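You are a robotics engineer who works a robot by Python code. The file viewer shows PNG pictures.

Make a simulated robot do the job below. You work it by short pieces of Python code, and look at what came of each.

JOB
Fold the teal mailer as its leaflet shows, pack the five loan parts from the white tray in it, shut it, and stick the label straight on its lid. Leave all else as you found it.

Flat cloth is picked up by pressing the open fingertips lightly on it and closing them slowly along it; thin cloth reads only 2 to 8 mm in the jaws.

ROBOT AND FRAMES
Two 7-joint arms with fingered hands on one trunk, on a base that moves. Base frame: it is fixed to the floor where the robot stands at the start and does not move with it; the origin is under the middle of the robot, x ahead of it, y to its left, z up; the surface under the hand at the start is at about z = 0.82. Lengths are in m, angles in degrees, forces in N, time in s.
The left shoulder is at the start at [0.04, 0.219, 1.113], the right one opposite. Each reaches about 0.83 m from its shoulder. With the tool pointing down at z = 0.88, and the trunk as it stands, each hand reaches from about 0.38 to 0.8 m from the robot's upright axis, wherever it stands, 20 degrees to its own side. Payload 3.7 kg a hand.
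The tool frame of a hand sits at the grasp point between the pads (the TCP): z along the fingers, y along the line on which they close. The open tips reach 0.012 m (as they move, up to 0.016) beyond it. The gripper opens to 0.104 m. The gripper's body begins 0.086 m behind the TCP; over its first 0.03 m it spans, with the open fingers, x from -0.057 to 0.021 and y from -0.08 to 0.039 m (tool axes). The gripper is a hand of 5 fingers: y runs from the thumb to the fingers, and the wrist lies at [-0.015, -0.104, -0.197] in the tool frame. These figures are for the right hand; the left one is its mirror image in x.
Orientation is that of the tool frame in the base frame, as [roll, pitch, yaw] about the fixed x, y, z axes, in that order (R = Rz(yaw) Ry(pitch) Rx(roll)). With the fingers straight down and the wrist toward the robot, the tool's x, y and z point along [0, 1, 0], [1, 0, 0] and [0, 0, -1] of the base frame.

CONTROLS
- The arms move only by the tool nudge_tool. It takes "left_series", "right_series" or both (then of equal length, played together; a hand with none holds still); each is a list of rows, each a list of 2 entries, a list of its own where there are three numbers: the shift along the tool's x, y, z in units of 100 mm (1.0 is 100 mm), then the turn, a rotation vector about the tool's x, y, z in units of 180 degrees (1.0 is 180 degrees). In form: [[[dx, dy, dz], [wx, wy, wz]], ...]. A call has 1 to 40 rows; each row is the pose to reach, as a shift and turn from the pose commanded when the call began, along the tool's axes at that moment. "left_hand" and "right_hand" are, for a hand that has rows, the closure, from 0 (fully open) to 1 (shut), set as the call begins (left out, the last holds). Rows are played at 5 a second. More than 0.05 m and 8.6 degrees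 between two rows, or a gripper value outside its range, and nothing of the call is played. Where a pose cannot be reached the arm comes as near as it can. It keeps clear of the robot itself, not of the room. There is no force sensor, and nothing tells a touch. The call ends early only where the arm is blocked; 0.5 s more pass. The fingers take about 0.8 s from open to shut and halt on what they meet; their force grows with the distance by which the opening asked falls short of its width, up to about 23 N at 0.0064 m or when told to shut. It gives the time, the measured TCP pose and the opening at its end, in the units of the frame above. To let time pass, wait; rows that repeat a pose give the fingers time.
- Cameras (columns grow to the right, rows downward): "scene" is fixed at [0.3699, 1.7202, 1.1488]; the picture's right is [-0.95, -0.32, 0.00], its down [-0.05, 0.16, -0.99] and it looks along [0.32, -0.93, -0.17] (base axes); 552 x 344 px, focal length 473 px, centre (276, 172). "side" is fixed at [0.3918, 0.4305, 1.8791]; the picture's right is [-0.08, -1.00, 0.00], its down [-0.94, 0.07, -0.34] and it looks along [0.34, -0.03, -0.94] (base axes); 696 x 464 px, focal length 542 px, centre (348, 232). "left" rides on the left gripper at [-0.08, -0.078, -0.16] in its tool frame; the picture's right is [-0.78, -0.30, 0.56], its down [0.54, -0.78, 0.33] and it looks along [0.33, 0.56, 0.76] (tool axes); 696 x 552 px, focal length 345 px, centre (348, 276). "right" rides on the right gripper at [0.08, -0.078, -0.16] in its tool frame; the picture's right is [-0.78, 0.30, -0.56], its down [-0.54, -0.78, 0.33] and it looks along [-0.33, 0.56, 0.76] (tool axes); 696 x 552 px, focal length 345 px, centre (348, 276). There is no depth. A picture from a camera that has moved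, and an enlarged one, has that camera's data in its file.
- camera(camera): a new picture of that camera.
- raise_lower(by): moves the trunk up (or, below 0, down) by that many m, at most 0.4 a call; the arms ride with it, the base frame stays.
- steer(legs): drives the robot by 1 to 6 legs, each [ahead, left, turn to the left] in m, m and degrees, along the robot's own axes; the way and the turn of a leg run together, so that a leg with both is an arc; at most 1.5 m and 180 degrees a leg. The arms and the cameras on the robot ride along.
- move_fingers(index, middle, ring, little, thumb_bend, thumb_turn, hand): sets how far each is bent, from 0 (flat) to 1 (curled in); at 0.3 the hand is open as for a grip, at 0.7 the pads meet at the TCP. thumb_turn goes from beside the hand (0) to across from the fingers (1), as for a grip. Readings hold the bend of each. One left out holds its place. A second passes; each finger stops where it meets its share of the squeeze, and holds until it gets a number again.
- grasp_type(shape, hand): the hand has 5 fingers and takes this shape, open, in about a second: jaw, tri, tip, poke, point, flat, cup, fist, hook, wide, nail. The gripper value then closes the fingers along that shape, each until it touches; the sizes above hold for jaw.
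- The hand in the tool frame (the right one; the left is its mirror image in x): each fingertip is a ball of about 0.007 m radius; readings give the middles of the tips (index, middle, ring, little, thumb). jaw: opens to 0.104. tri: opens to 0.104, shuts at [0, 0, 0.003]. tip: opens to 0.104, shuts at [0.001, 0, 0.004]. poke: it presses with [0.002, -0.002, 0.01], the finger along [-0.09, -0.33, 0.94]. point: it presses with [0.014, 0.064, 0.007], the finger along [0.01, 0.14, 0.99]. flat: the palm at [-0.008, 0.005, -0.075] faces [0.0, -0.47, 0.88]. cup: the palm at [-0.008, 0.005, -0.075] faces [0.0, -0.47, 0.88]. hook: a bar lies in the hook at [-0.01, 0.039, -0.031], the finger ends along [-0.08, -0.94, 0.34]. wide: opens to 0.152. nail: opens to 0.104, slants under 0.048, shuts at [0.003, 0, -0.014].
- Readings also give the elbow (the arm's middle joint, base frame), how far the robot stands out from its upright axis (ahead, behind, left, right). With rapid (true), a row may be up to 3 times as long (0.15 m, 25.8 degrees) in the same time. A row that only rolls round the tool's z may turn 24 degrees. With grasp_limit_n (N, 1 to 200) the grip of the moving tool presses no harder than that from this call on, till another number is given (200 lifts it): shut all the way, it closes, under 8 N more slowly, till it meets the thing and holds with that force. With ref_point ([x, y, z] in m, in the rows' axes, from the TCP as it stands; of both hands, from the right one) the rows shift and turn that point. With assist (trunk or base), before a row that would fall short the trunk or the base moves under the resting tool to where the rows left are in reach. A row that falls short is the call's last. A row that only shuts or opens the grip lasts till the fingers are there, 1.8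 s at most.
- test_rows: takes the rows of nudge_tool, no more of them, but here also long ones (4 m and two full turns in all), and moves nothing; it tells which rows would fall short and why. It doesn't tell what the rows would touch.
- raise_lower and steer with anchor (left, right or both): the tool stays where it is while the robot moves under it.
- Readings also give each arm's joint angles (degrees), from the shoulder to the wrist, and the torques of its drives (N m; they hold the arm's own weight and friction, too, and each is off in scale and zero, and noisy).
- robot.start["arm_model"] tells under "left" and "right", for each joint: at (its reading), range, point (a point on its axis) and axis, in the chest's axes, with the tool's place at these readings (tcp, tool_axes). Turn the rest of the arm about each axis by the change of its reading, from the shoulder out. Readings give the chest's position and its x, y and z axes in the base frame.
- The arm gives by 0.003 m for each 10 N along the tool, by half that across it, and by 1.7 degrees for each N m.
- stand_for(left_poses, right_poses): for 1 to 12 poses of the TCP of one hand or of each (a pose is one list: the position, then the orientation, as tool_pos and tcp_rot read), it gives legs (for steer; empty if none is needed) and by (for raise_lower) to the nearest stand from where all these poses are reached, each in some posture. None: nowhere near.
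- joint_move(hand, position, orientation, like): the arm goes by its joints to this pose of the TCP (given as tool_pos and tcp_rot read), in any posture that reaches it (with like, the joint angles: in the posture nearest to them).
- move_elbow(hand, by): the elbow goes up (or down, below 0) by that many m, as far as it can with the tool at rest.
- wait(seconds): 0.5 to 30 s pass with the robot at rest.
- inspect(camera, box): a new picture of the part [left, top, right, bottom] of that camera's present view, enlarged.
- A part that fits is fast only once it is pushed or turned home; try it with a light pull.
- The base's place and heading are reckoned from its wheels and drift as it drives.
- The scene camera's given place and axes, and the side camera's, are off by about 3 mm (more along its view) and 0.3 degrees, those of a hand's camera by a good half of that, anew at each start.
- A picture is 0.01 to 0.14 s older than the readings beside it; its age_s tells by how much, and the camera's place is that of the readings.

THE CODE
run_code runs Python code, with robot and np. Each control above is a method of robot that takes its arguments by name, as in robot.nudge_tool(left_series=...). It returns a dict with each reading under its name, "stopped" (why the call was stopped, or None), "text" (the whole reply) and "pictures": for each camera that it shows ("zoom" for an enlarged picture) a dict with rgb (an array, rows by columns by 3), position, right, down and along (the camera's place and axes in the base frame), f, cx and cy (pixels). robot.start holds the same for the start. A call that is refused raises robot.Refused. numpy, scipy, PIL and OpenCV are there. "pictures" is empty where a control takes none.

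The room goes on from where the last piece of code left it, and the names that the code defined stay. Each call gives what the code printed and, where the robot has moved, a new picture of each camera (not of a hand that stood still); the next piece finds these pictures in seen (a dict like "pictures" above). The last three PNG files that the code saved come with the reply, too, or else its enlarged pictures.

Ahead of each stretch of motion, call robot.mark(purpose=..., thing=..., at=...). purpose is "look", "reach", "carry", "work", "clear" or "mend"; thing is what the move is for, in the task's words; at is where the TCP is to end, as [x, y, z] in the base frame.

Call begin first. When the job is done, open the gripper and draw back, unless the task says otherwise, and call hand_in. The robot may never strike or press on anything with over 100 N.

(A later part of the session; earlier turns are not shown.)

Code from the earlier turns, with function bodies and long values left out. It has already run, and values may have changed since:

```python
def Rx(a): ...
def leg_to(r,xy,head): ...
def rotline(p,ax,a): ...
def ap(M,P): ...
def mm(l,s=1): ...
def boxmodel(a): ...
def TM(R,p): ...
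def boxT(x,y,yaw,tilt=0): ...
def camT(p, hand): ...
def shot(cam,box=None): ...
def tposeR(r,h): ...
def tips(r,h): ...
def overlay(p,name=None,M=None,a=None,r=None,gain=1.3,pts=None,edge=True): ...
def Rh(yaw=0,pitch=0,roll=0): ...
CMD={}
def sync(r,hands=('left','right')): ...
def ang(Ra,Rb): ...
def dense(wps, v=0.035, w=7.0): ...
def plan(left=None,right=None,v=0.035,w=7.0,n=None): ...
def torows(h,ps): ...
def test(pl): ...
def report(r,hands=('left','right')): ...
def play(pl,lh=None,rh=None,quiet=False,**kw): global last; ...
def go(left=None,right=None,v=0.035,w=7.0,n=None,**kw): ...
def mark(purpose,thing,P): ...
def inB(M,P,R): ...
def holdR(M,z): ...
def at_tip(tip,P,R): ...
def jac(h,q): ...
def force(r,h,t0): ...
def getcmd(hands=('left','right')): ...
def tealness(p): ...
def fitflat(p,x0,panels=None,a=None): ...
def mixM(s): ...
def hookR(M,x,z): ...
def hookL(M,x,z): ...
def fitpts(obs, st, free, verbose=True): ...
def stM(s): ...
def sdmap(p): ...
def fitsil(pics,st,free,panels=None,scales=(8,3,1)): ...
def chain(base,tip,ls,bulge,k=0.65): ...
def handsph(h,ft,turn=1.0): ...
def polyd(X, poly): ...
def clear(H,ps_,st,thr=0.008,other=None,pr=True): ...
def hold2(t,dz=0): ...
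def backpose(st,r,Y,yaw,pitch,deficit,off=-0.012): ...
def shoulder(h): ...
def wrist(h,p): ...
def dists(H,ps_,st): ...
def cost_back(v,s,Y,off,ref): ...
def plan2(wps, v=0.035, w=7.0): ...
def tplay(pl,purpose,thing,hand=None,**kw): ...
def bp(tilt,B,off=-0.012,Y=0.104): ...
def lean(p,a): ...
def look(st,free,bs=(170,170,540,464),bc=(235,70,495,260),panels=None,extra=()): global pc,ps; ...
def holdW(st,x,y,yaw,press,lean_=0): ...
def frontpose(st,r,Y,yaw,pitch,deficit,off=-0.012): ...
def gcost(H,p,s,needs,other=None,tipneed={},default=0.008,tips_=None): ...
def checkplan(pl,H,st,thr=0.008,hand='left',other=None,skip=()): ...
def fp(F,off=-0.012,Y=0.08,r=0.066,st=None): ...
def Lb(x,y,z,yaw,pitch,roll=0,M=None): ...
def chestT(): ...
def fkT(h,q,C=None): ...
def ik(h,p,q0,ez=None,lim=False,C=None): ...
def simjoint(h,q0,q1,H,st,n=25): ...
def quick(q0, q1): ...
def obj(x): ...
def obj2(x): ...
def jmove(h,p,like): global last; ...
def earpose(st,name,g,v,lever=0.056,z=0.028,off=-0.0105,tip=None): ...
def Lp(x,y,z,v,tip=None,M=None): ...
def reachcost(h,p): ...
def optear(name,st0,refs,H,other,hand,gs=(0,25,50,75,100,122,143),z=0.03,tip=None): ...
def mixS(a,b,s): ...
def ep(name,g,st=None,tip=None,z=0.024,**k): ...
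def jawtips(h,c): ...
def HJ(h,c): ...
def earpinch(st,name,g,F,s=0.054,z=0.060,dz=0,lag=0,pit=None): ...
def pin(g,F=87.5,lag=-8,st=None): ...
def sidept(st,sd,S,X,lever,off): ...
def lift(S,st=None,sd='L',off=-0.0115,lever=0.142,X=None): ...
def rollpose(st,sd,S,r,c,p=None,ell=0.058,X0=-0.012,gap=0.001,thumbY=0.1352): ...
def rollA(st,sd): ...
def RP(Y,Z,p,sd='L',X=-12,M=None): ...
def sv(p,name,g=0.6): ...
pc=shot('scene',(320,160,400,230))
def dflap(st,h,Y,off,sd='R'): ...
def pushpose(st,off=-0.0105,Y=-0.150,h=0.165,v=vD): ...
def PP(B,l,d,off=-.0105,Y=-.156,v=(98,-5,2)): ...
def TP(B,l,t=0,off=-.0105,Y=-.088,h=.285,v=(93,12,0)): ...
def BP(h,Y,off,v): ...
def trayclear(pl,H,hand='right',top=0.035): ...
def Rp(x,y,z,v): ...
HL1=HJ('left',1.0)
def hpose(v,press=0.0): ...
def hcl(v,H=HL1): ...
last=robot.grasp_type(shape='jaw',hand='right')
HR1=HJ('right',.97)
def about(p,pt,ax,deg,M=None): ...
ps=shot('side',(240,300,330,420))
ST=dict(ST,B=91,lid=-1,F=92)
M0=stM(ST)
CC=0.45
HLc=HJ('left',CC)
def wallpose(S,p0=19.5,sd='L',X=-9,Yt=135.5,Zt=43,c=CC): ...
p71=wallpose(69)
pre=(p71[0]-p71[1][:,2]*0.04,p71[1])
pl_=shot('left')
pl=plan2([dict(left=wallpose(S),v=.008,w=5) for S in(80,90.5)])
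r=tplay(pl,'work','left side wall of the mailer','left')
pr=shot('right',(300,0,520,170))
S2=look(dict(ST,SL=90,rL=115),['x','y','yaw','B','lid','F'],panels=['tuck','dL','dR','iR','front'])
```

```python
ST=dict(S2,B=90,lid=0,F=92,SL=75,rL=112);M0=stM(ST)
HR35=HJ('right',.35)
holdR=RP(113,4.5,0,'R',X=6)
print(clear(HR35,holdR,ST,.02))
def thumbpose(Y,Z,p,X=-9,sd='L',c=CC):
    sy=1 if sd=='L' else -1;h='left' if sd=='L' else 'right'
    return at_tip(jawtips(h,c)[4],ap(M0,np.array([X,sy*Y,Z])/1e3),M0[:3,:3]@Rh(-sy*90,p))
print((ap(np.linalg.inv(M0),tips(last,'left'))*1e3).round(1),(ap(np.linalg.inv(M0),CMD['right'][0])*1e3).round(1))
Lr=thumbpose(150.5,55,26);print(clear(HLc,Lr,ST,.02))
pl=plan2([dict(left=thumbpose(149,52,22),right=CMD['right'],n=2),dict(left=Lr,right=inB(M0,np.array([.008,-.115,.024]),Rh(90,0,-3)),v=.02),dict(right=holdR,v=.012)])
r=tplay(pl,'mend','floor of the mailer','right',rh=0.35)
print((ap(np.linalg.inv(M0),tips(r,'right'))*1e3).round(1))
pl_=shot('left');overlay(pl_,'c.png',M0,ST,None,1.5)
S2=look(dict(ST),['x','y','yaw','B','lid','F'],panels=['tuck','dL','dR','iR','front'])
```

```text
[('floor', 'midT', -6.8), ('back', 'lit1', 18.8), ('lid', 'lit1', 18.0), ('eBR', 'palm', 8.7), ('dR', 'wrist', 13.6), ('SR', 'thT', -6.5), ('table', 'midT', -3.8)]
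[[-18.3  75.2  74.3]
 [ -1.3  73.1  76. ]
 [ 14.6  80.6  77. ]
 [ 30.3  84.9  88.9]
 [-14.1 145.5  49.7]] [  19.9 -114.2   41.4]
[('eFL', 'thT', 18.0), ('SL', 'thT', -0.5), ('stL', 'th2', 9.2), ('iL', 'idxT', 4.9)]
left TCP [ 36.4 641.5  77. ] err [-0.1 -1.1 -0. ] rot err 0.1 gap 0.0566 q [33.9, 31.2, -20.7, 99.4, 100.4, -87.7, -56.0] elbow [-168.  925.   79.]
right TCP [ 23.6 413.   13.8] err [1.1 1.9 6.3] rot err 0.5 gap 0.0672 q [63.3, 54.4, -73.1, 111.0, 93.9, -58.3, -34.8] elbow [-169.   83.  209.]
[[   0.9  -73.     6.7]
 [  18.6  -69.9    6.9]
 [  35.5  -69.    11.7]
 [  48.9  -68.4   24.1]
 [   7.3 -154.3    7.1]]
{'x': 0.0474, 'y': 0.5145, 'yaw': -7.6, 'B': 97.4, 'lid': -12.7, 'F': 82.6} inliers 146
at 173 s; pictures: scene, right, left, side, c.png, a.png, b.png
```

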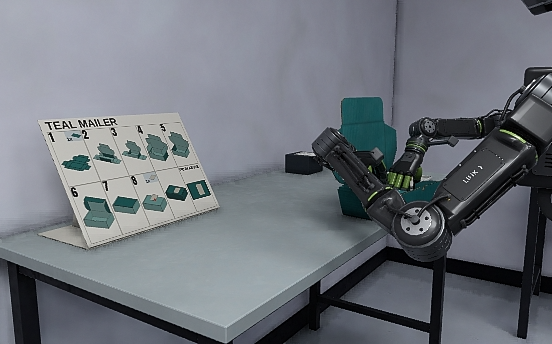

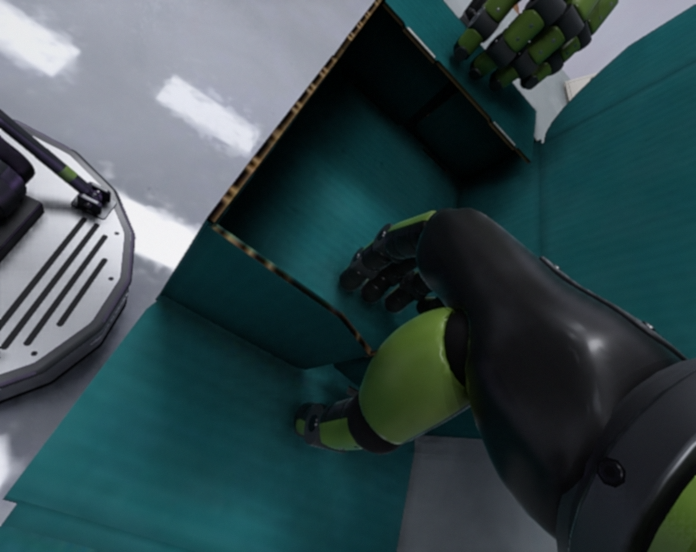

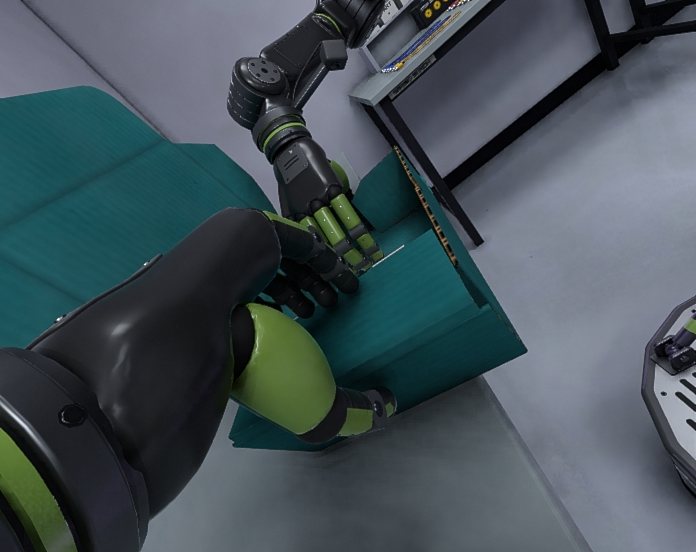

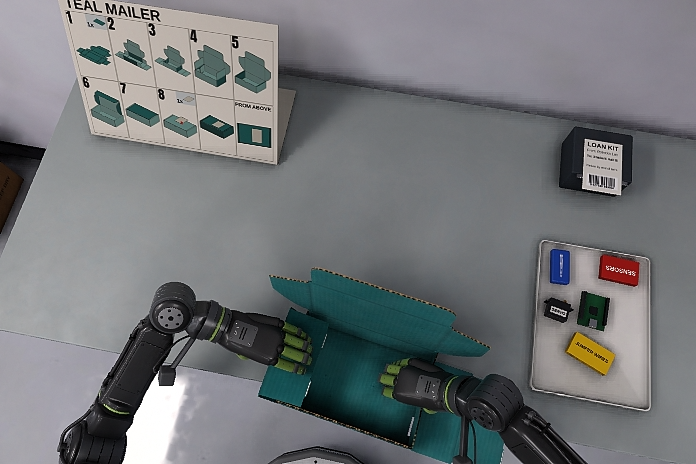

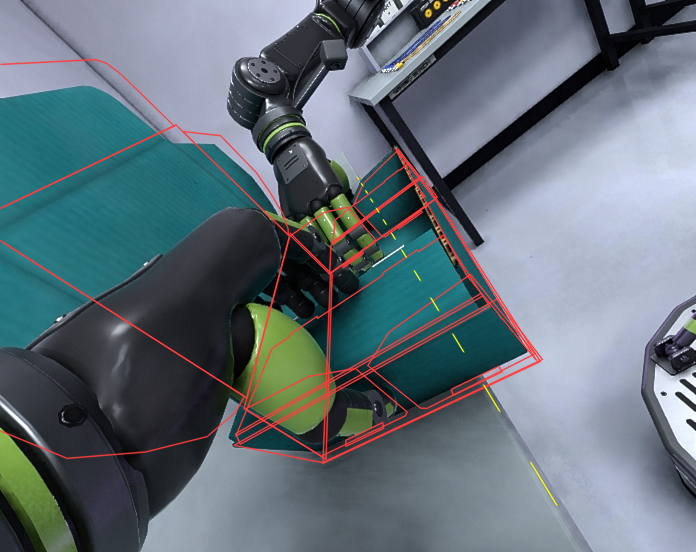

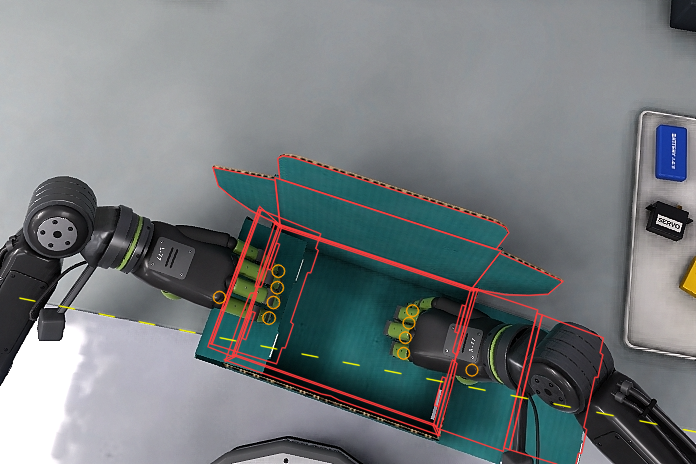

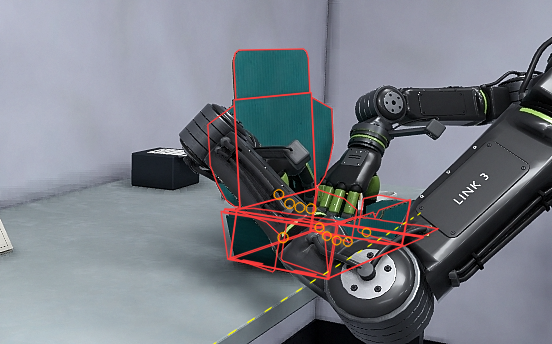

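```python
ps=shot('side',(240,250,520,464));sv(ps,'a.png',.7)
S2=fitsil([ps,pc],dict(ST,B=85,lid=0,F=92,yaw=-8,y=0.521),['x','y','yaw','B'],['tuck','dL','dR','iR','front'])
overlay(ps,'b.png',stM(S2),S2,last)
```

```text
{'x': 0.0285, 'y': 0.5172, 'yaw': -7.6, 'B': 84.2} inliers 137
at 173 s; pictures: a.png, b.png
```

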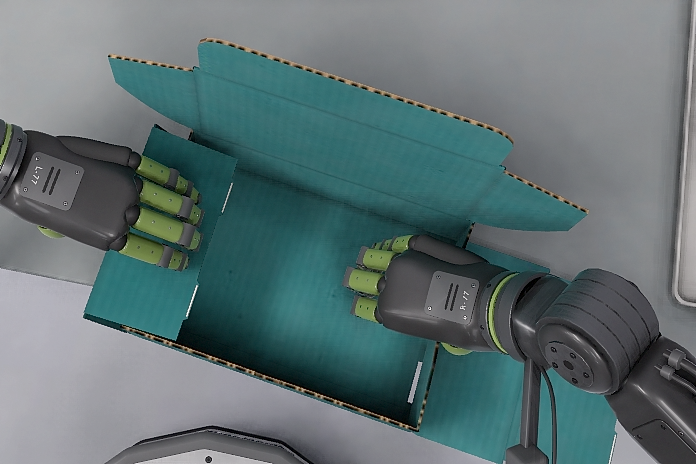

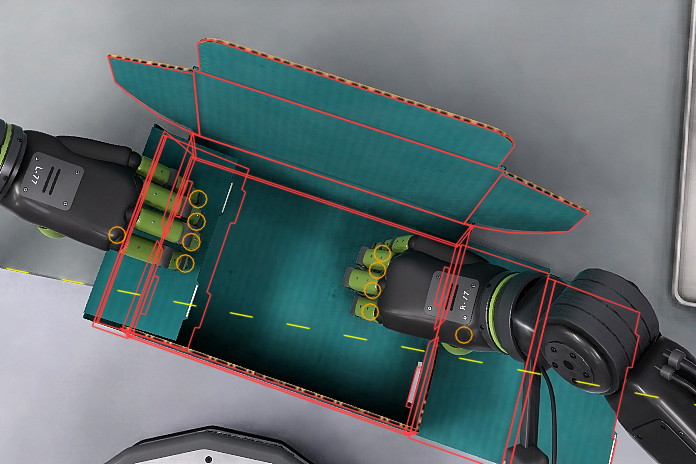

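```python
ST=dict(S2,SL=68,rL=114);M0=stM(ST)
print((ap(np.linalg.inv(M0),tips(last,'left'))*1e3).round(1))
pl=plan2([dict(left=thumbpose(145,57,24),v=.008),dict(left=thumbpose(134.5,55,20),v=.008)])
r=tplay(pl,'work','left side wall of the mailer','left')
print((ap(np.linalg.inv(M0),tips(r,'left'))*1e3).round(1));report(r)
pr=shot('right',(320,0,580,210));sv(pr,'a.png',.5)
ps=shot('side',(240,250,520,464));overlay(ps,'b.png',M0,dict(ST,SL=90),last)
```

```text
[[-14.5  90.1  86.4]
 [  2.8  91.2  86. ]
 [ 19.   92.3  89.6]
 [ 35.1  95.9 101.6]
 [ -8.6 155.3  54.6]]
left TCP [ 33.3 619.3  72.7] err [ 0.3  1.3 -0.9] rot err 0.2 gap 0.0572 q [37.3, 29.3, -25.9, 101.9, 94.4, -87.6, -50.5] elbow [-154.  917.   88.]
[[-15.   66.6  78.4]
 [  2.4  67.6  78.2]
 [ 18.6  68.2  81.8]
 [ 34.7  70.4  94.1]
 [ -8.8 135.5  54. ]]
left TCP [ 33.3 619.3  72.7] err [ 0.3  1.3 -0.9] rot err 0.2 gap 0.0572 q [37.3, 29.3, -25.9, 101.9, 94.4, -87.6, -50.5] elbow [-154.  917.   88.]
right TCP [ 23.6 412.6  13.9] err [1.  1.4 6.4] rot err 0.5 gap 0.0687 q [63.4, 54.4, -73.2, 111.2, 93.7, -58.4, -34.6] elbow [-164.   81.  214.]
at 174 s; pictures: scene, left, side, a.png, b.png
```

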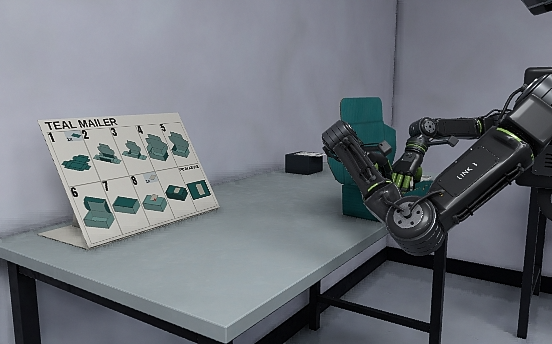

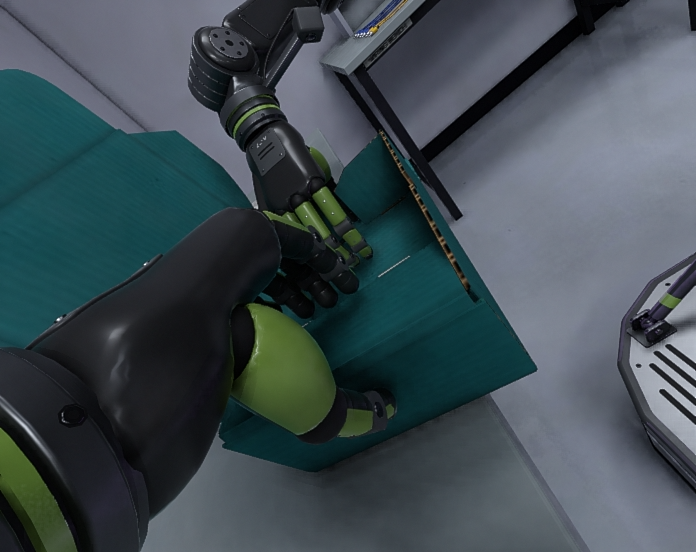

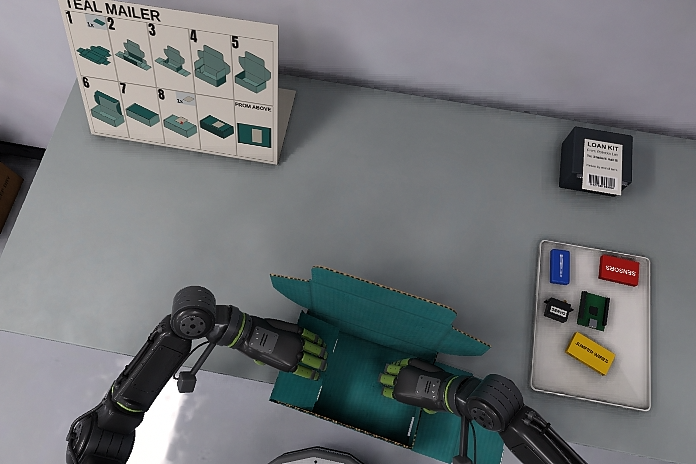

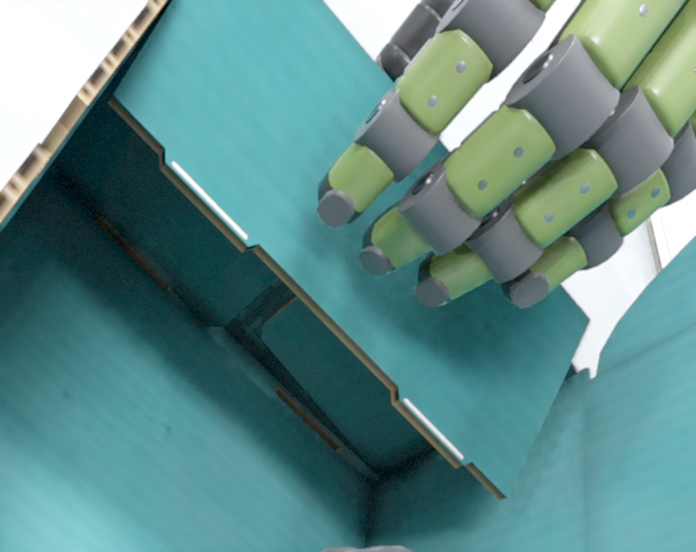

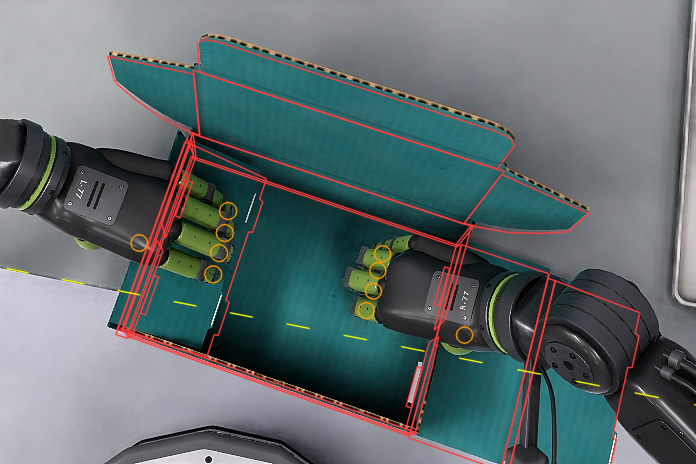

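```python
pl=plan2([dict(left=thumbpose(131,50,17),v=.005,n=1),dict(left=RP(104,57,12,X=-9),v=.006),dict(left=RP(111,49,8,X=-9),v=.006)])
r=tplay({'left':pl['left'][:2]},'work','left inner wall of the mailer','left',quiet=True)
r=tplay({'left':pl['left'][2:]},'work','left inner wall of the mailer','left',lh=1.0,grasp_limit_n=8)
print(r['left_bend'],(ap(np.linalg.inv(M0),tips(r,'left'))*1e3).round(1))
pr=shot('right',(320,0,580,210));sv(pr,'a.png',.5)
```

```text
left TCP [ 33.2 627.   53.3] err [-1.2 -1.3  1.3] rot err 0.2 gap 0.0418 q [41.1, 30.0, -32.1, 103.2, 86.8, -90.8, -46.5] elbow [-140.  917.  100.]
[0.55, 0.55, 0.56, 0.59, 0.53, 1.0] [[-15.9  82.1  49.8]
 [  0.4  82.3  51.8]
 [ 16.7  84.6  53.8]
 [ 32.6  88.1  65.3]
 [ -9.9 136.3  44.1]]
at 177 s; pictures: scene, left, side, a.png
```

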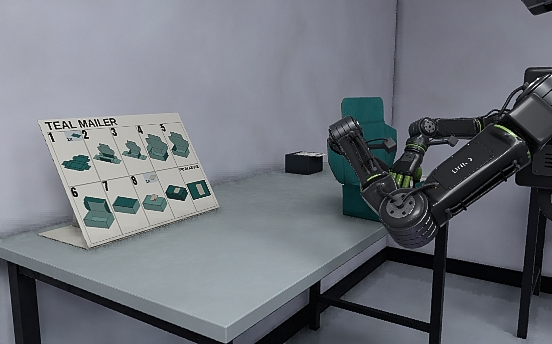

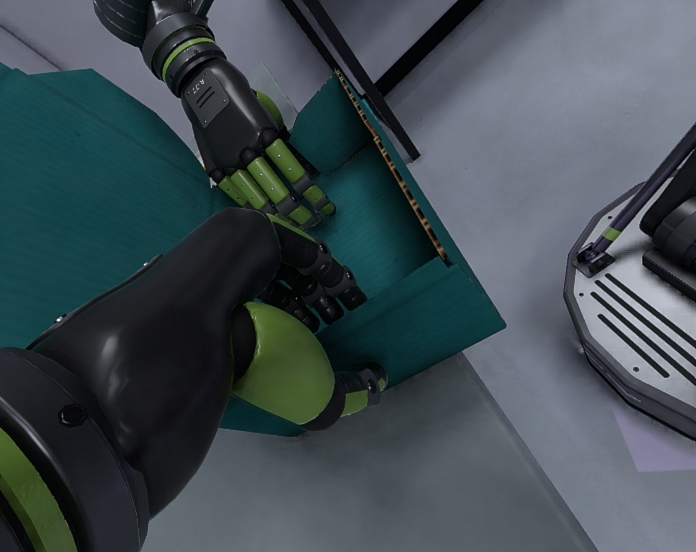

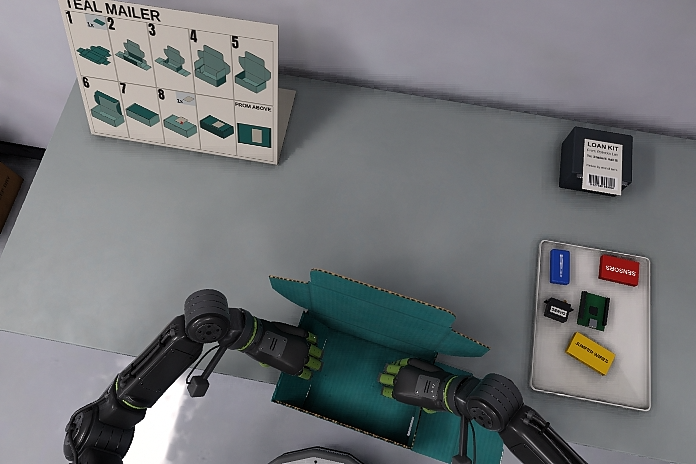

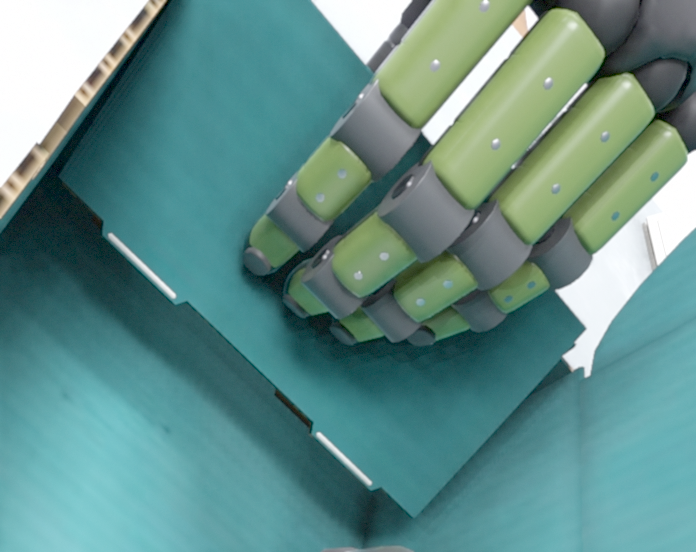

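```python
pl=plan2([dict(left=RP(116,36,4,X=-9),v=.007),dict(left=RP(121,22,1,X=-9),v=.007),dict(left=RP(122,15.5,0,X=-9),v=.005)])
r=tplay(pl,'work','left inner wall of the mailer','left')
print(r['left_bend'],(ap(np.linalg.inv(M0),tips(r,'left'))*1e3).round(1))
pl=plan2([dict(left=RP(123,16.5,0,X=-9),n=2)])
r=tplay(pl,'work','left inner wall of the mailer','left',lh=1.0,grasp_limit_n=200)
print(r['left_bend'],(ap(np.linalg.inv(M0),tips(r,'left'))*1e3).round(1))
pr=shot('right',(330,20,500,200));sv(pr,'a.png',.45)
ps=shot('side',(265,315,365,415));sv(ps,'b.png',.5)
```

```text
left TCP [ 34.9 635.5  22.5] err [-0.9 -3.8  4. ] rot err 0.6 gap 0.014 q [41.7, 30.2, -36.7, 102.8, 80.8, -91.6, -46.5] elbow [-142.  916.  102.]
[0.69, 0.68, 0.66, 0.7, 0.63, 1.0] [[-15.9 108.2  16.7]
 [  1.7 109.   16.6]
 [ 17.2 105.1  20.3]
 [ 33.  109.9  31.1]
 [-10.7 129.2  17.9]]
left TCP [ 34.9 638.   22.1] err [-1.1 -2.3  2.6] rot err 0.6 gap 0.0094 q [41.7, 30.2, -36.7, 102.8, 80.9, -91.8, -46.6] elbow [-142.  916.  102.]
[0.7, 0.69, 0.69, 0.7, 0.65, 1.0] [[-14.7 111.7  15.2]
 [ -0.1 110.8  16. ]
 [ 17.2 110.6  20.1]
 [ 32.6 112.2  30.6]
 [-10.1 130.6  18.3]]
at 182 s; pictures: scene, right, left, side, a.png, b.png
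```

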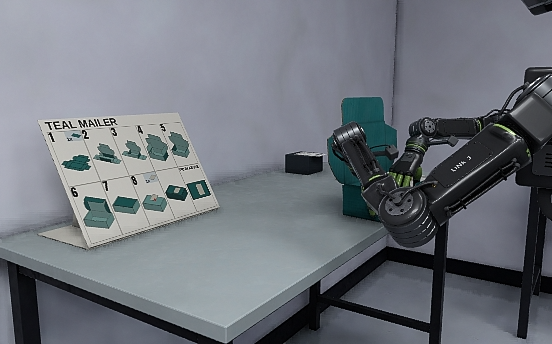

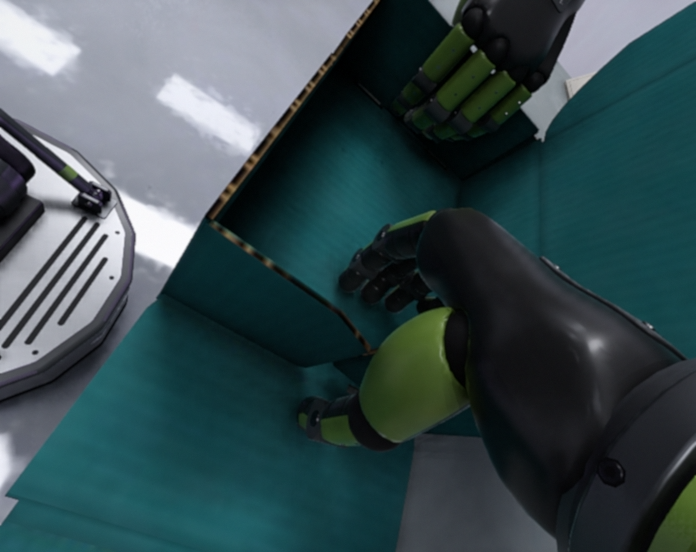

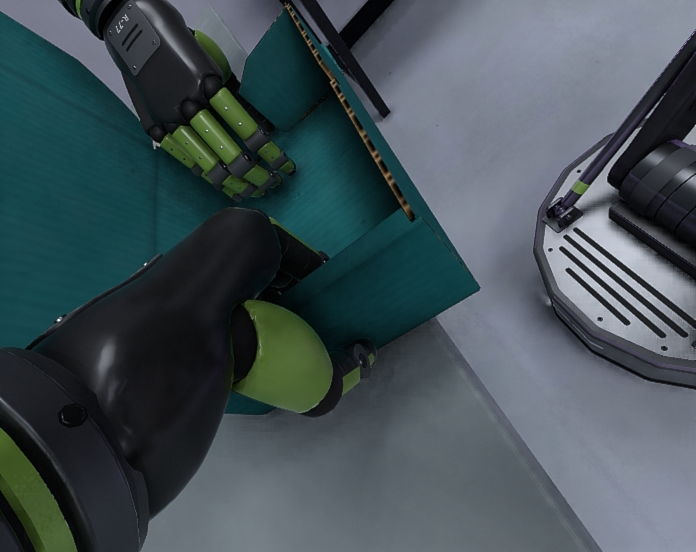

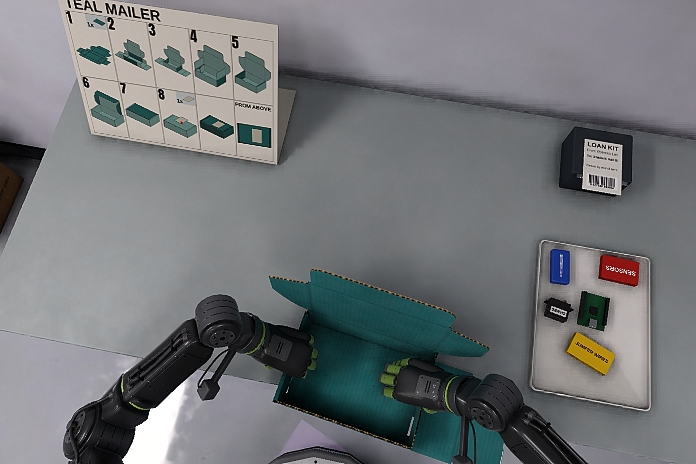

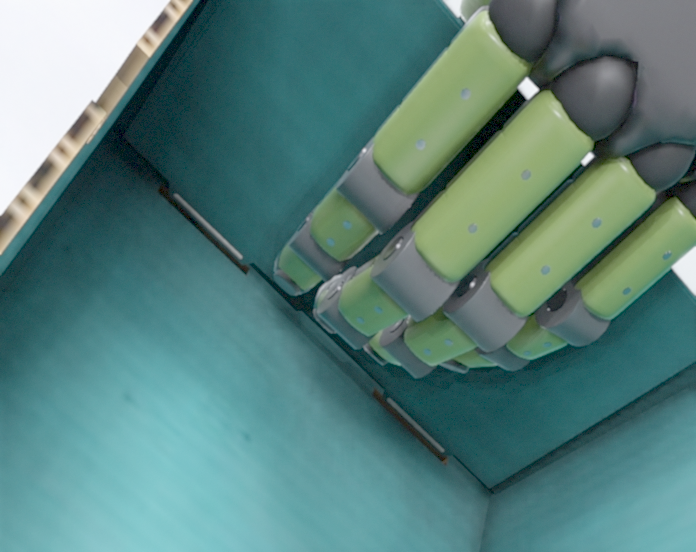

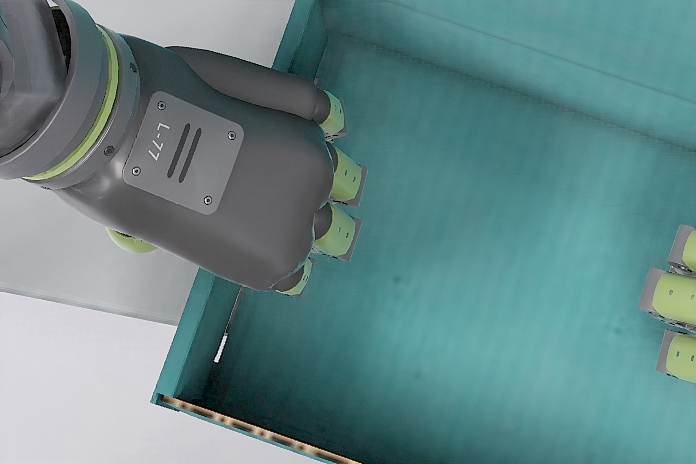

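```python
ST=dict(ST,SL=90,rL=180,B=85.5);M0=stM(ST)
HLn=handsph('left',last['left_fingertips'])
for Z,p in[(19,0),(13,0),(11,0),(13,10),(13,15),(13,-10),(13,20)]:
    q=RP(121,Z,p,X=-9);D=dists(HLn,q,ST)
    print(Z,p,[(k,HLn[0][D[k].argmin()],round(D[k].min()*1e3,1)) for k in('stL','floor','table')])
pl_=shot('left',(250,170,490,360));sv(pl_,'a.png',.5)
pc=shot('scene',(335,165,405,225));sv(pc,'b.png',.6)
pr=shot('right',(420,0,600,160));sv(pr,'c.png',.5)
```

```text
19 0 [('stL', 'lit1', np.float64(9.8)), ('floor', 'idxT', np.float64(8.0)), ('table', 'idxT', np.float64(11.0))]
13 0 [('stL', 'palm', np.float64(7.8)), ('floor', 'idxT', np.float64(2.0)), ('table', 'idxT', np.float64(5.0))]
11 0 [('stL', 'palm', np.float64(5.8)), ('floor', 'idxT', np.float64(-0.0)), ('table', 'idxT', np.float64(3.0))]
13 10 [('stL', 'lit1', np.float64(-1.5)), ('floor', 'thT', np.float64(3.6)), ('table', 'thT', np.float64(5.6))]
13 15 [('stL', 'lit1', np.float64(-7.3)), ('floor', 'thT', np.float64(2.7)), ('table', 'thT', np.float64(4.7))]
13 -10 [('stL', 'th0', np.float64(3.1)), ('floor', 'idxT', np.float64(0.5)), ('table', 'idxT', np.float64(3.5))]
13 20 [('stL', 'lit1', np.float64(-9.5)), ('floor', 'thT', np.float64(1.8)), ('table', 'thT', np.float64(3.9))]
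at 182 s; pictures: a.png, b.png, c.png
```

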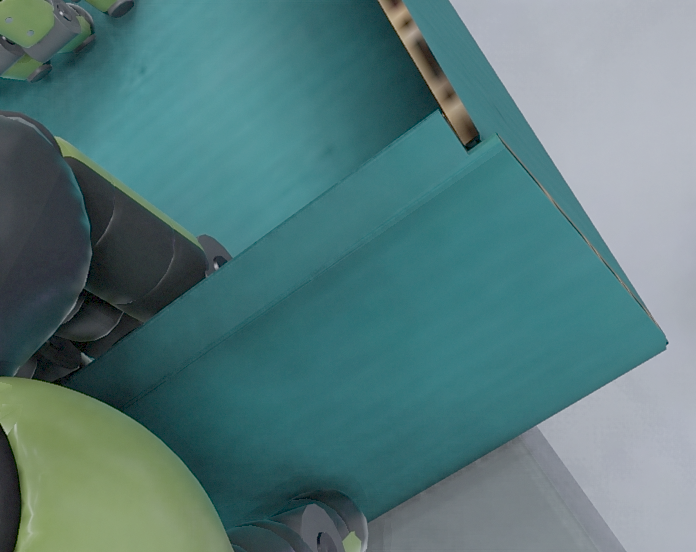

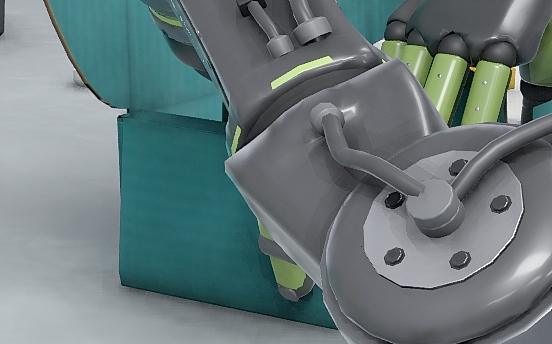

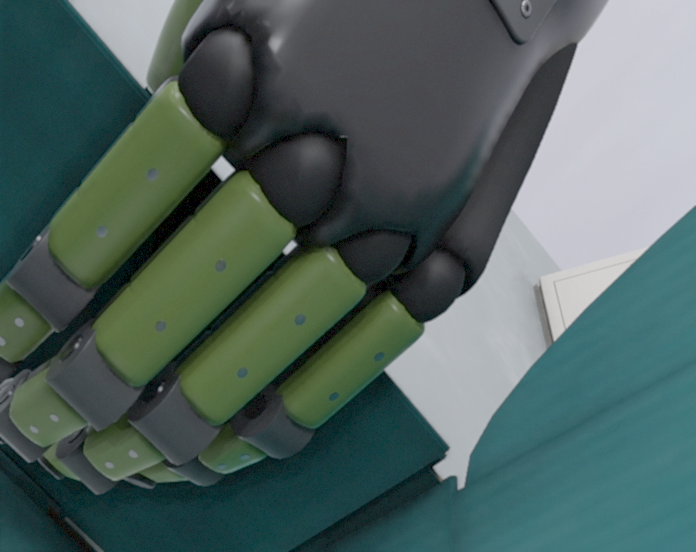

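```python
pl=plan2([dict(left=RP(121.5,9.5,0,X=-9),v=.003)])
r=tplay(pl,'work','left inner wall of the mailer','left')
print(r['left_bend'],(ap(np.linalg.inv(M0),tips(r,'left'))*1e3).round(1))
pr=shot('right',(330,20,500,200));sv(pr,'a.png',.45)
ps=shot('side',(265,315,365,415));sv(ps,'b.png',.5)
```

```text
left TCP [ 34.5 637.2  21.1] err [-1.3 -1.6  8.6] rot err 0.6 gap 0.0087 q [41.7, 30.2, -37.0, 102.9, 80.3, -91.5, -46.6] elbow [-142.  916.  102.]
[0.7, 0.7, 0.69, 0.7, 0.65, 1.0] [[-15.  111.6  15.4]
 [ -0.4 110.   15. ]
 [ 16.9 109.8  19.2]
 [ 32.9 111.5  31.5]
 [-10.4 129.8  17.3]]
at 183 s; pictures: scene, side, a.png, b.png
```

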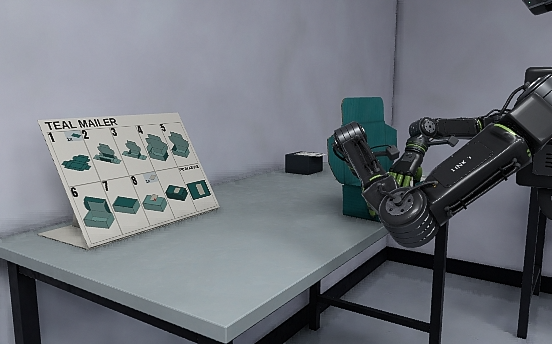

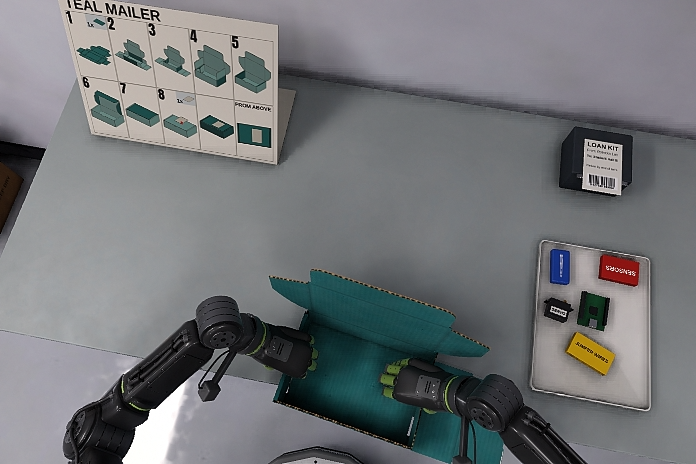

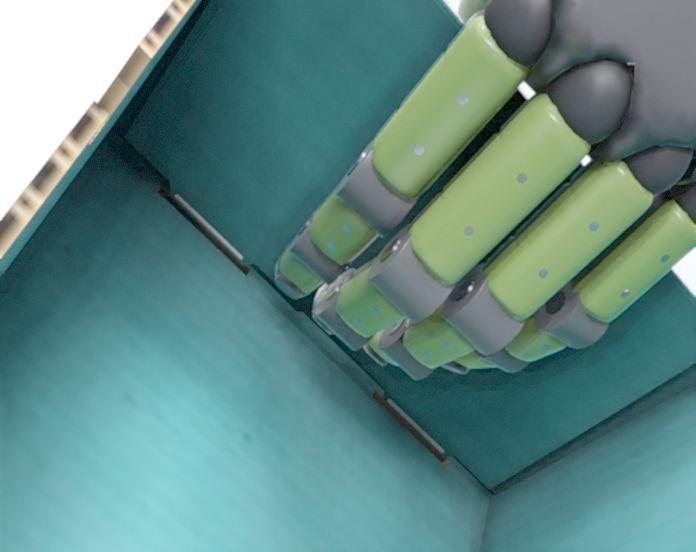

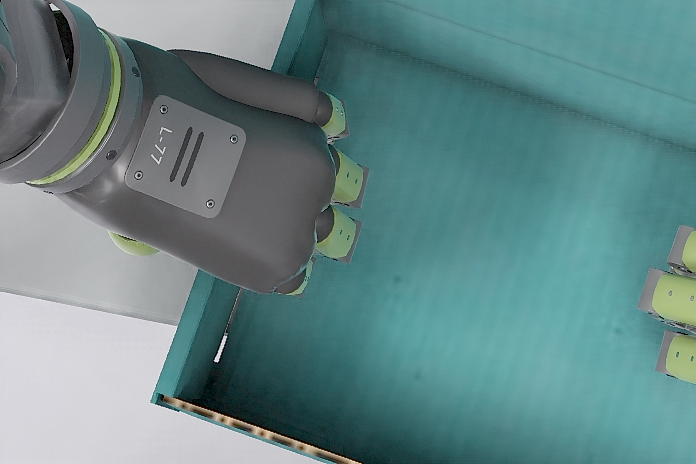

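```python
p1=shot('right',(350,65,410,115));sv(p1,'a.png',.35)
p2=shot('right',(410,130,470,185));sv(p2,'b.png',.35)
p3=shot('side',(282,370,312,405));sv(p3,'c.png',.45)
print((ap(np.linalg.inv(M0),p1['position'])*1e3).round(0),p1['f'])
```

```text
[ -72. -183.  170.] 3806.5
at 183 s; pictures: a.png, b.png, c.png
```

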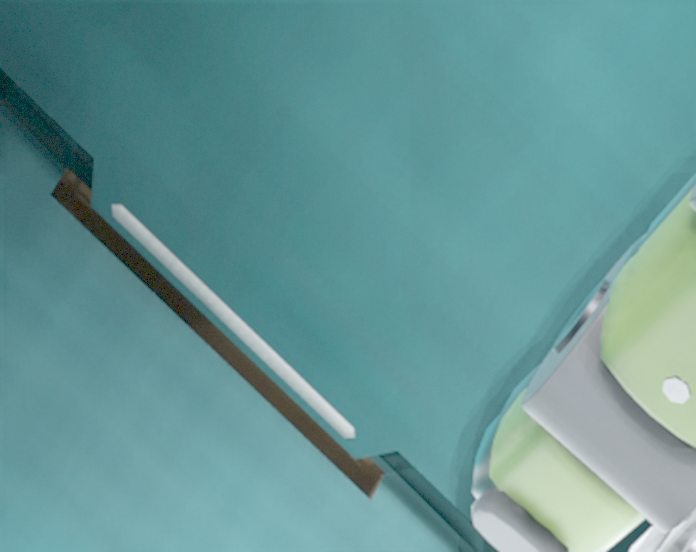

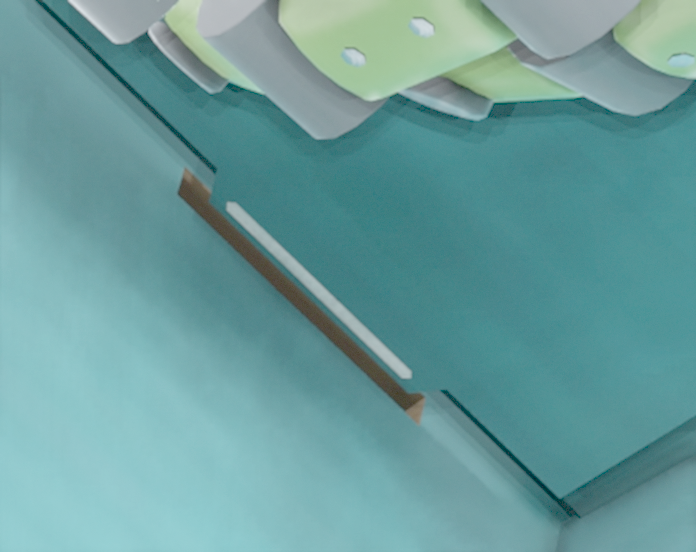

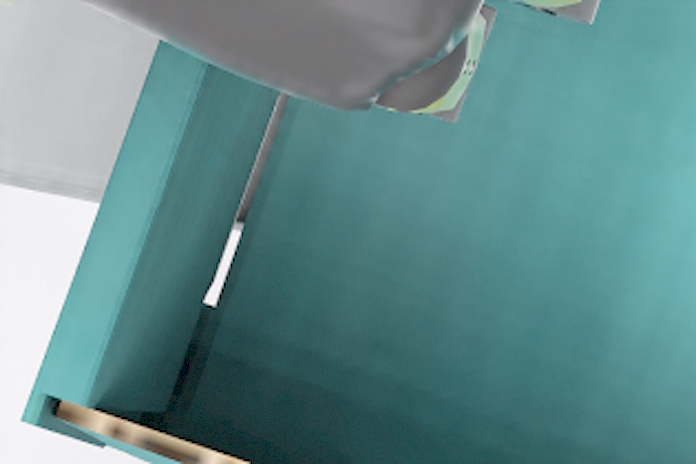

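```python
pL=shot('left',(300,190,440,300));sv(pL,'a.png',.5)
pS=shot('scene',(343,178,375,198));sv(pS,'b.png',.5)
pR=shot('right',(500,100,570,160));sv(pR,'c.png',.45)
```

```text
at 183 s; pictures: a.png, b.png, c.png
```

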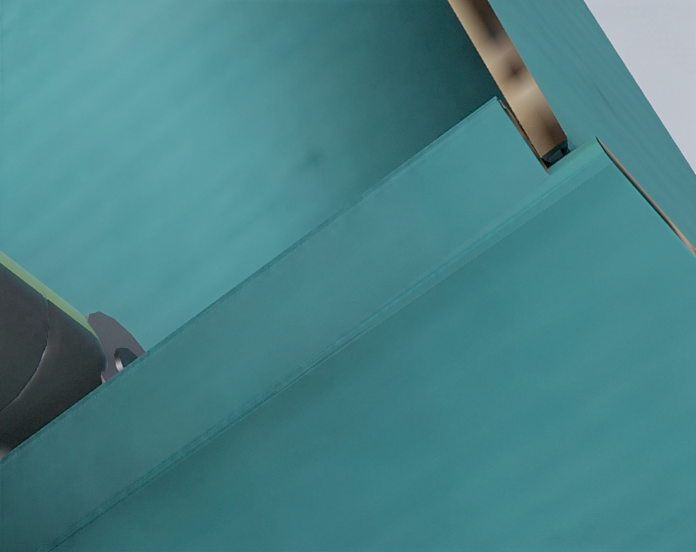

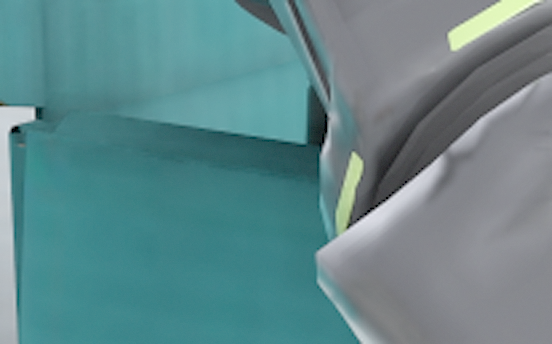

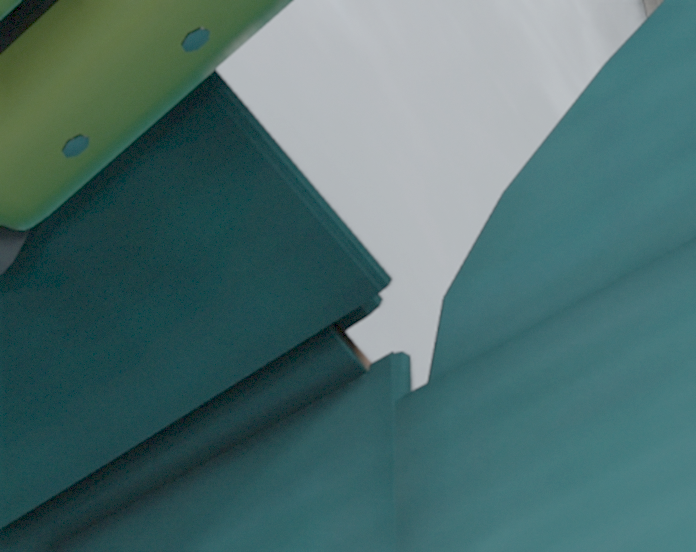

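```python
def RPr(Y,Z,p,roll,sd='L',X=-9):
    sy=1 if sd=='L' else -1
    return inB(M0,np.array([X,sy*Y,Z])/1e3,Rh(-sy*90,p,sy*roll))
q=RPr(120.5,18,-3,28);print((ap(np.linalg.inv(M0),wrist('left',q))*1e3).round(0))
D=dists(HLn,q,ST);print([(k,HLn[0][D[k].argmin()],round(D[k].min()*1e3,1)) for k in('stL','floor','front','SL')])
pl=plan2([dict(left=RPr(121,17.5,0,0),n=1),dict(left=RPr(120.5,17.5,-3,28),w=6)])
r=tplay(pl,'work','top fold of the left wall','left',lh=1.0,grasp_limit_n=9)
print(r['left_bend'],(ap(np.linalg.inv(M0),tips(r,'left'))*1e3).round(1))
p1=shot('right',(335,50,425,125));sv(p1,'a.png',.35)
p2=shot('right',(300,0,600,170));sv(p2,'b.png',.5)
```

```text
[-88. 215. 204.]
[('stL', 'palm', np.float64(1.8)), ('floor', 'idxT', np.float64(4.7)), ('front', 'palm', np.float64(13.9)), ('SL', 'thT', np.float64(-5.0))]
left TCP [ 33.8 637.   23.5] err [-1.8 -0.8  3. ] rot err 0.3 gap 0.0075 q [30.5, 37.8, -36.2, 123.9, 61.0, -75.3, -51.4] elbow [-194.  952.   84.]
[0.68, 0.68, 0.69, 0.7, 0.66, 1.0] [[-14.6 111.4  14.2]
 [  0.6 110.8  21.2]
 [ 13.6 109.7  33. ]
 [ 21.9 109.4  50.8]
 [-10.6 130.7  19.3]]
at 184 s; pictures: scene, left, side, a.png, b.png
```

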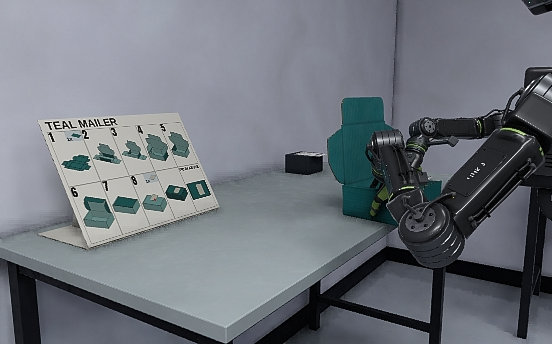

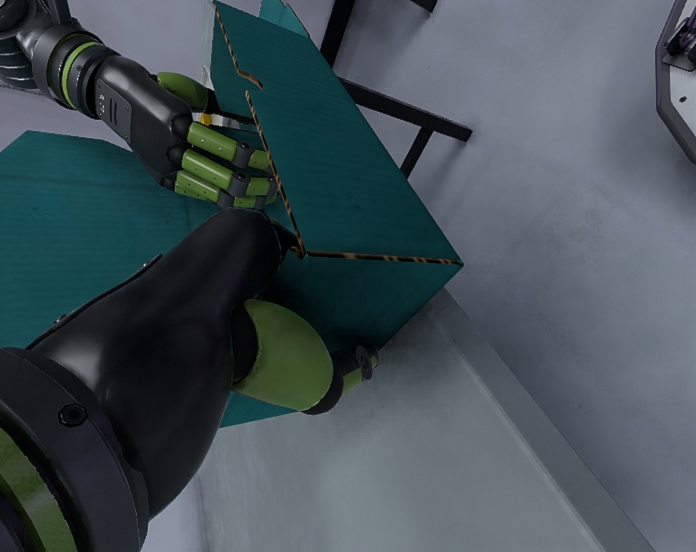

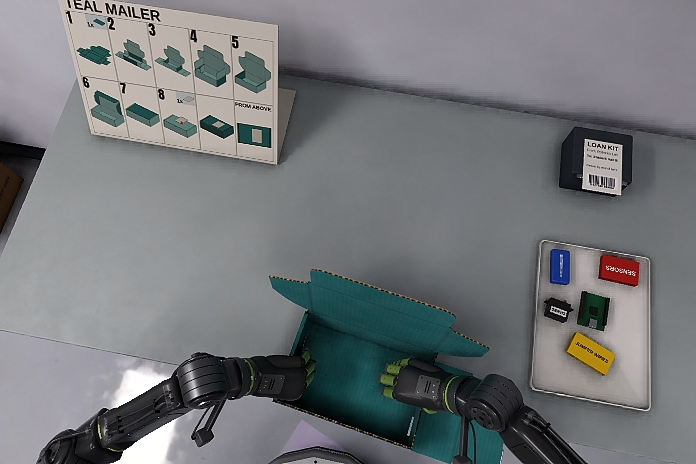

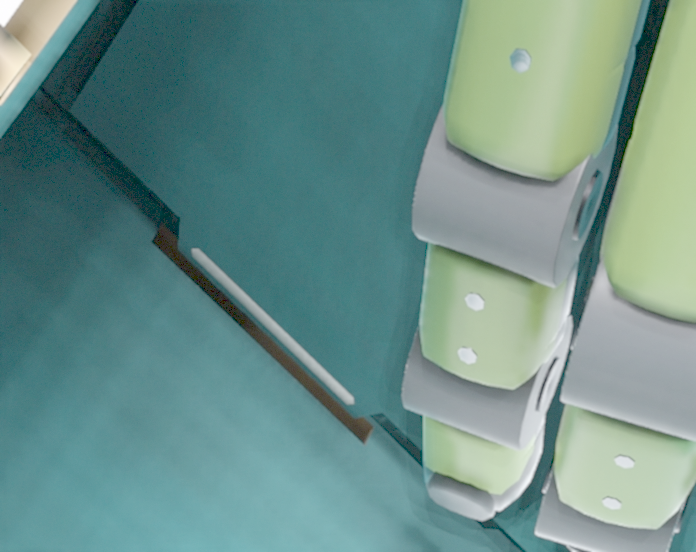

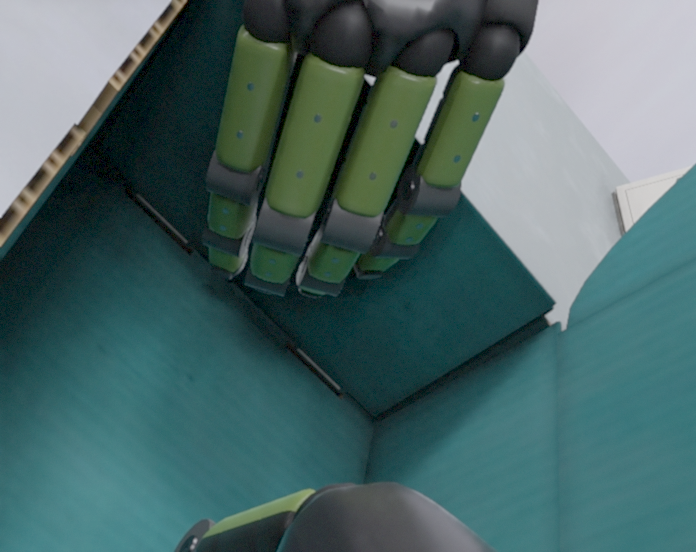

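```python
pL=shot('left',(240,200,340,310));sv(pL,'a.png',.38)
pS=shot('scene',(350,160,420,215));sv(pS,'b.png',.5)
```

```text
at 184 s; pictures: a.png, b.png
```

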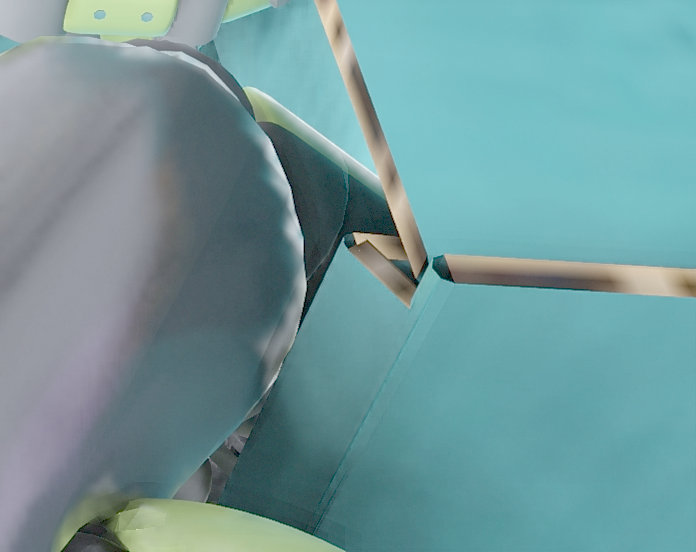

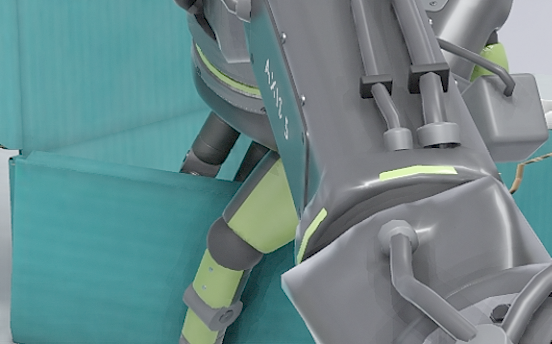

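```python
pl=plan2([dict(left=RPr(119.5,8.5,-3,28),v=.003)])
r=tplay(pl,'work','top fold of the left wall','left')
print(r['left_bend'],(ap(np.linalg.inv(M0),tips(r,'left'))*1e3).round(1))
p1=shot('right',(335,50,425,125));sv(p1,'b.png',.35)
pL=shot('left',(240,200,340,310));sv(pL,'a.png',.38)
```

```text
left TCP [ 34.4 636.3  19.3] err [-1.1 -0.5  7.8] rot err 0.4 gap 0.0092 q [29.7, 37.8, -36.5, 123.8, 60.2, -74.2, -52.0] elbow [-195.  951.   83.]
[0.7, 0.7, 0.69, 0.71, 0.64, 1.0] [[-13.5 110.9   9.7]
 [  0.5 110.5  17.8]
 [ 14.2 109.   29. ]
 [ 21.4 110.5  46.2]
 [ -8.9 131.4  14.3]]
at 186 s; pictures: scene, left, side, b.png, a.png
```

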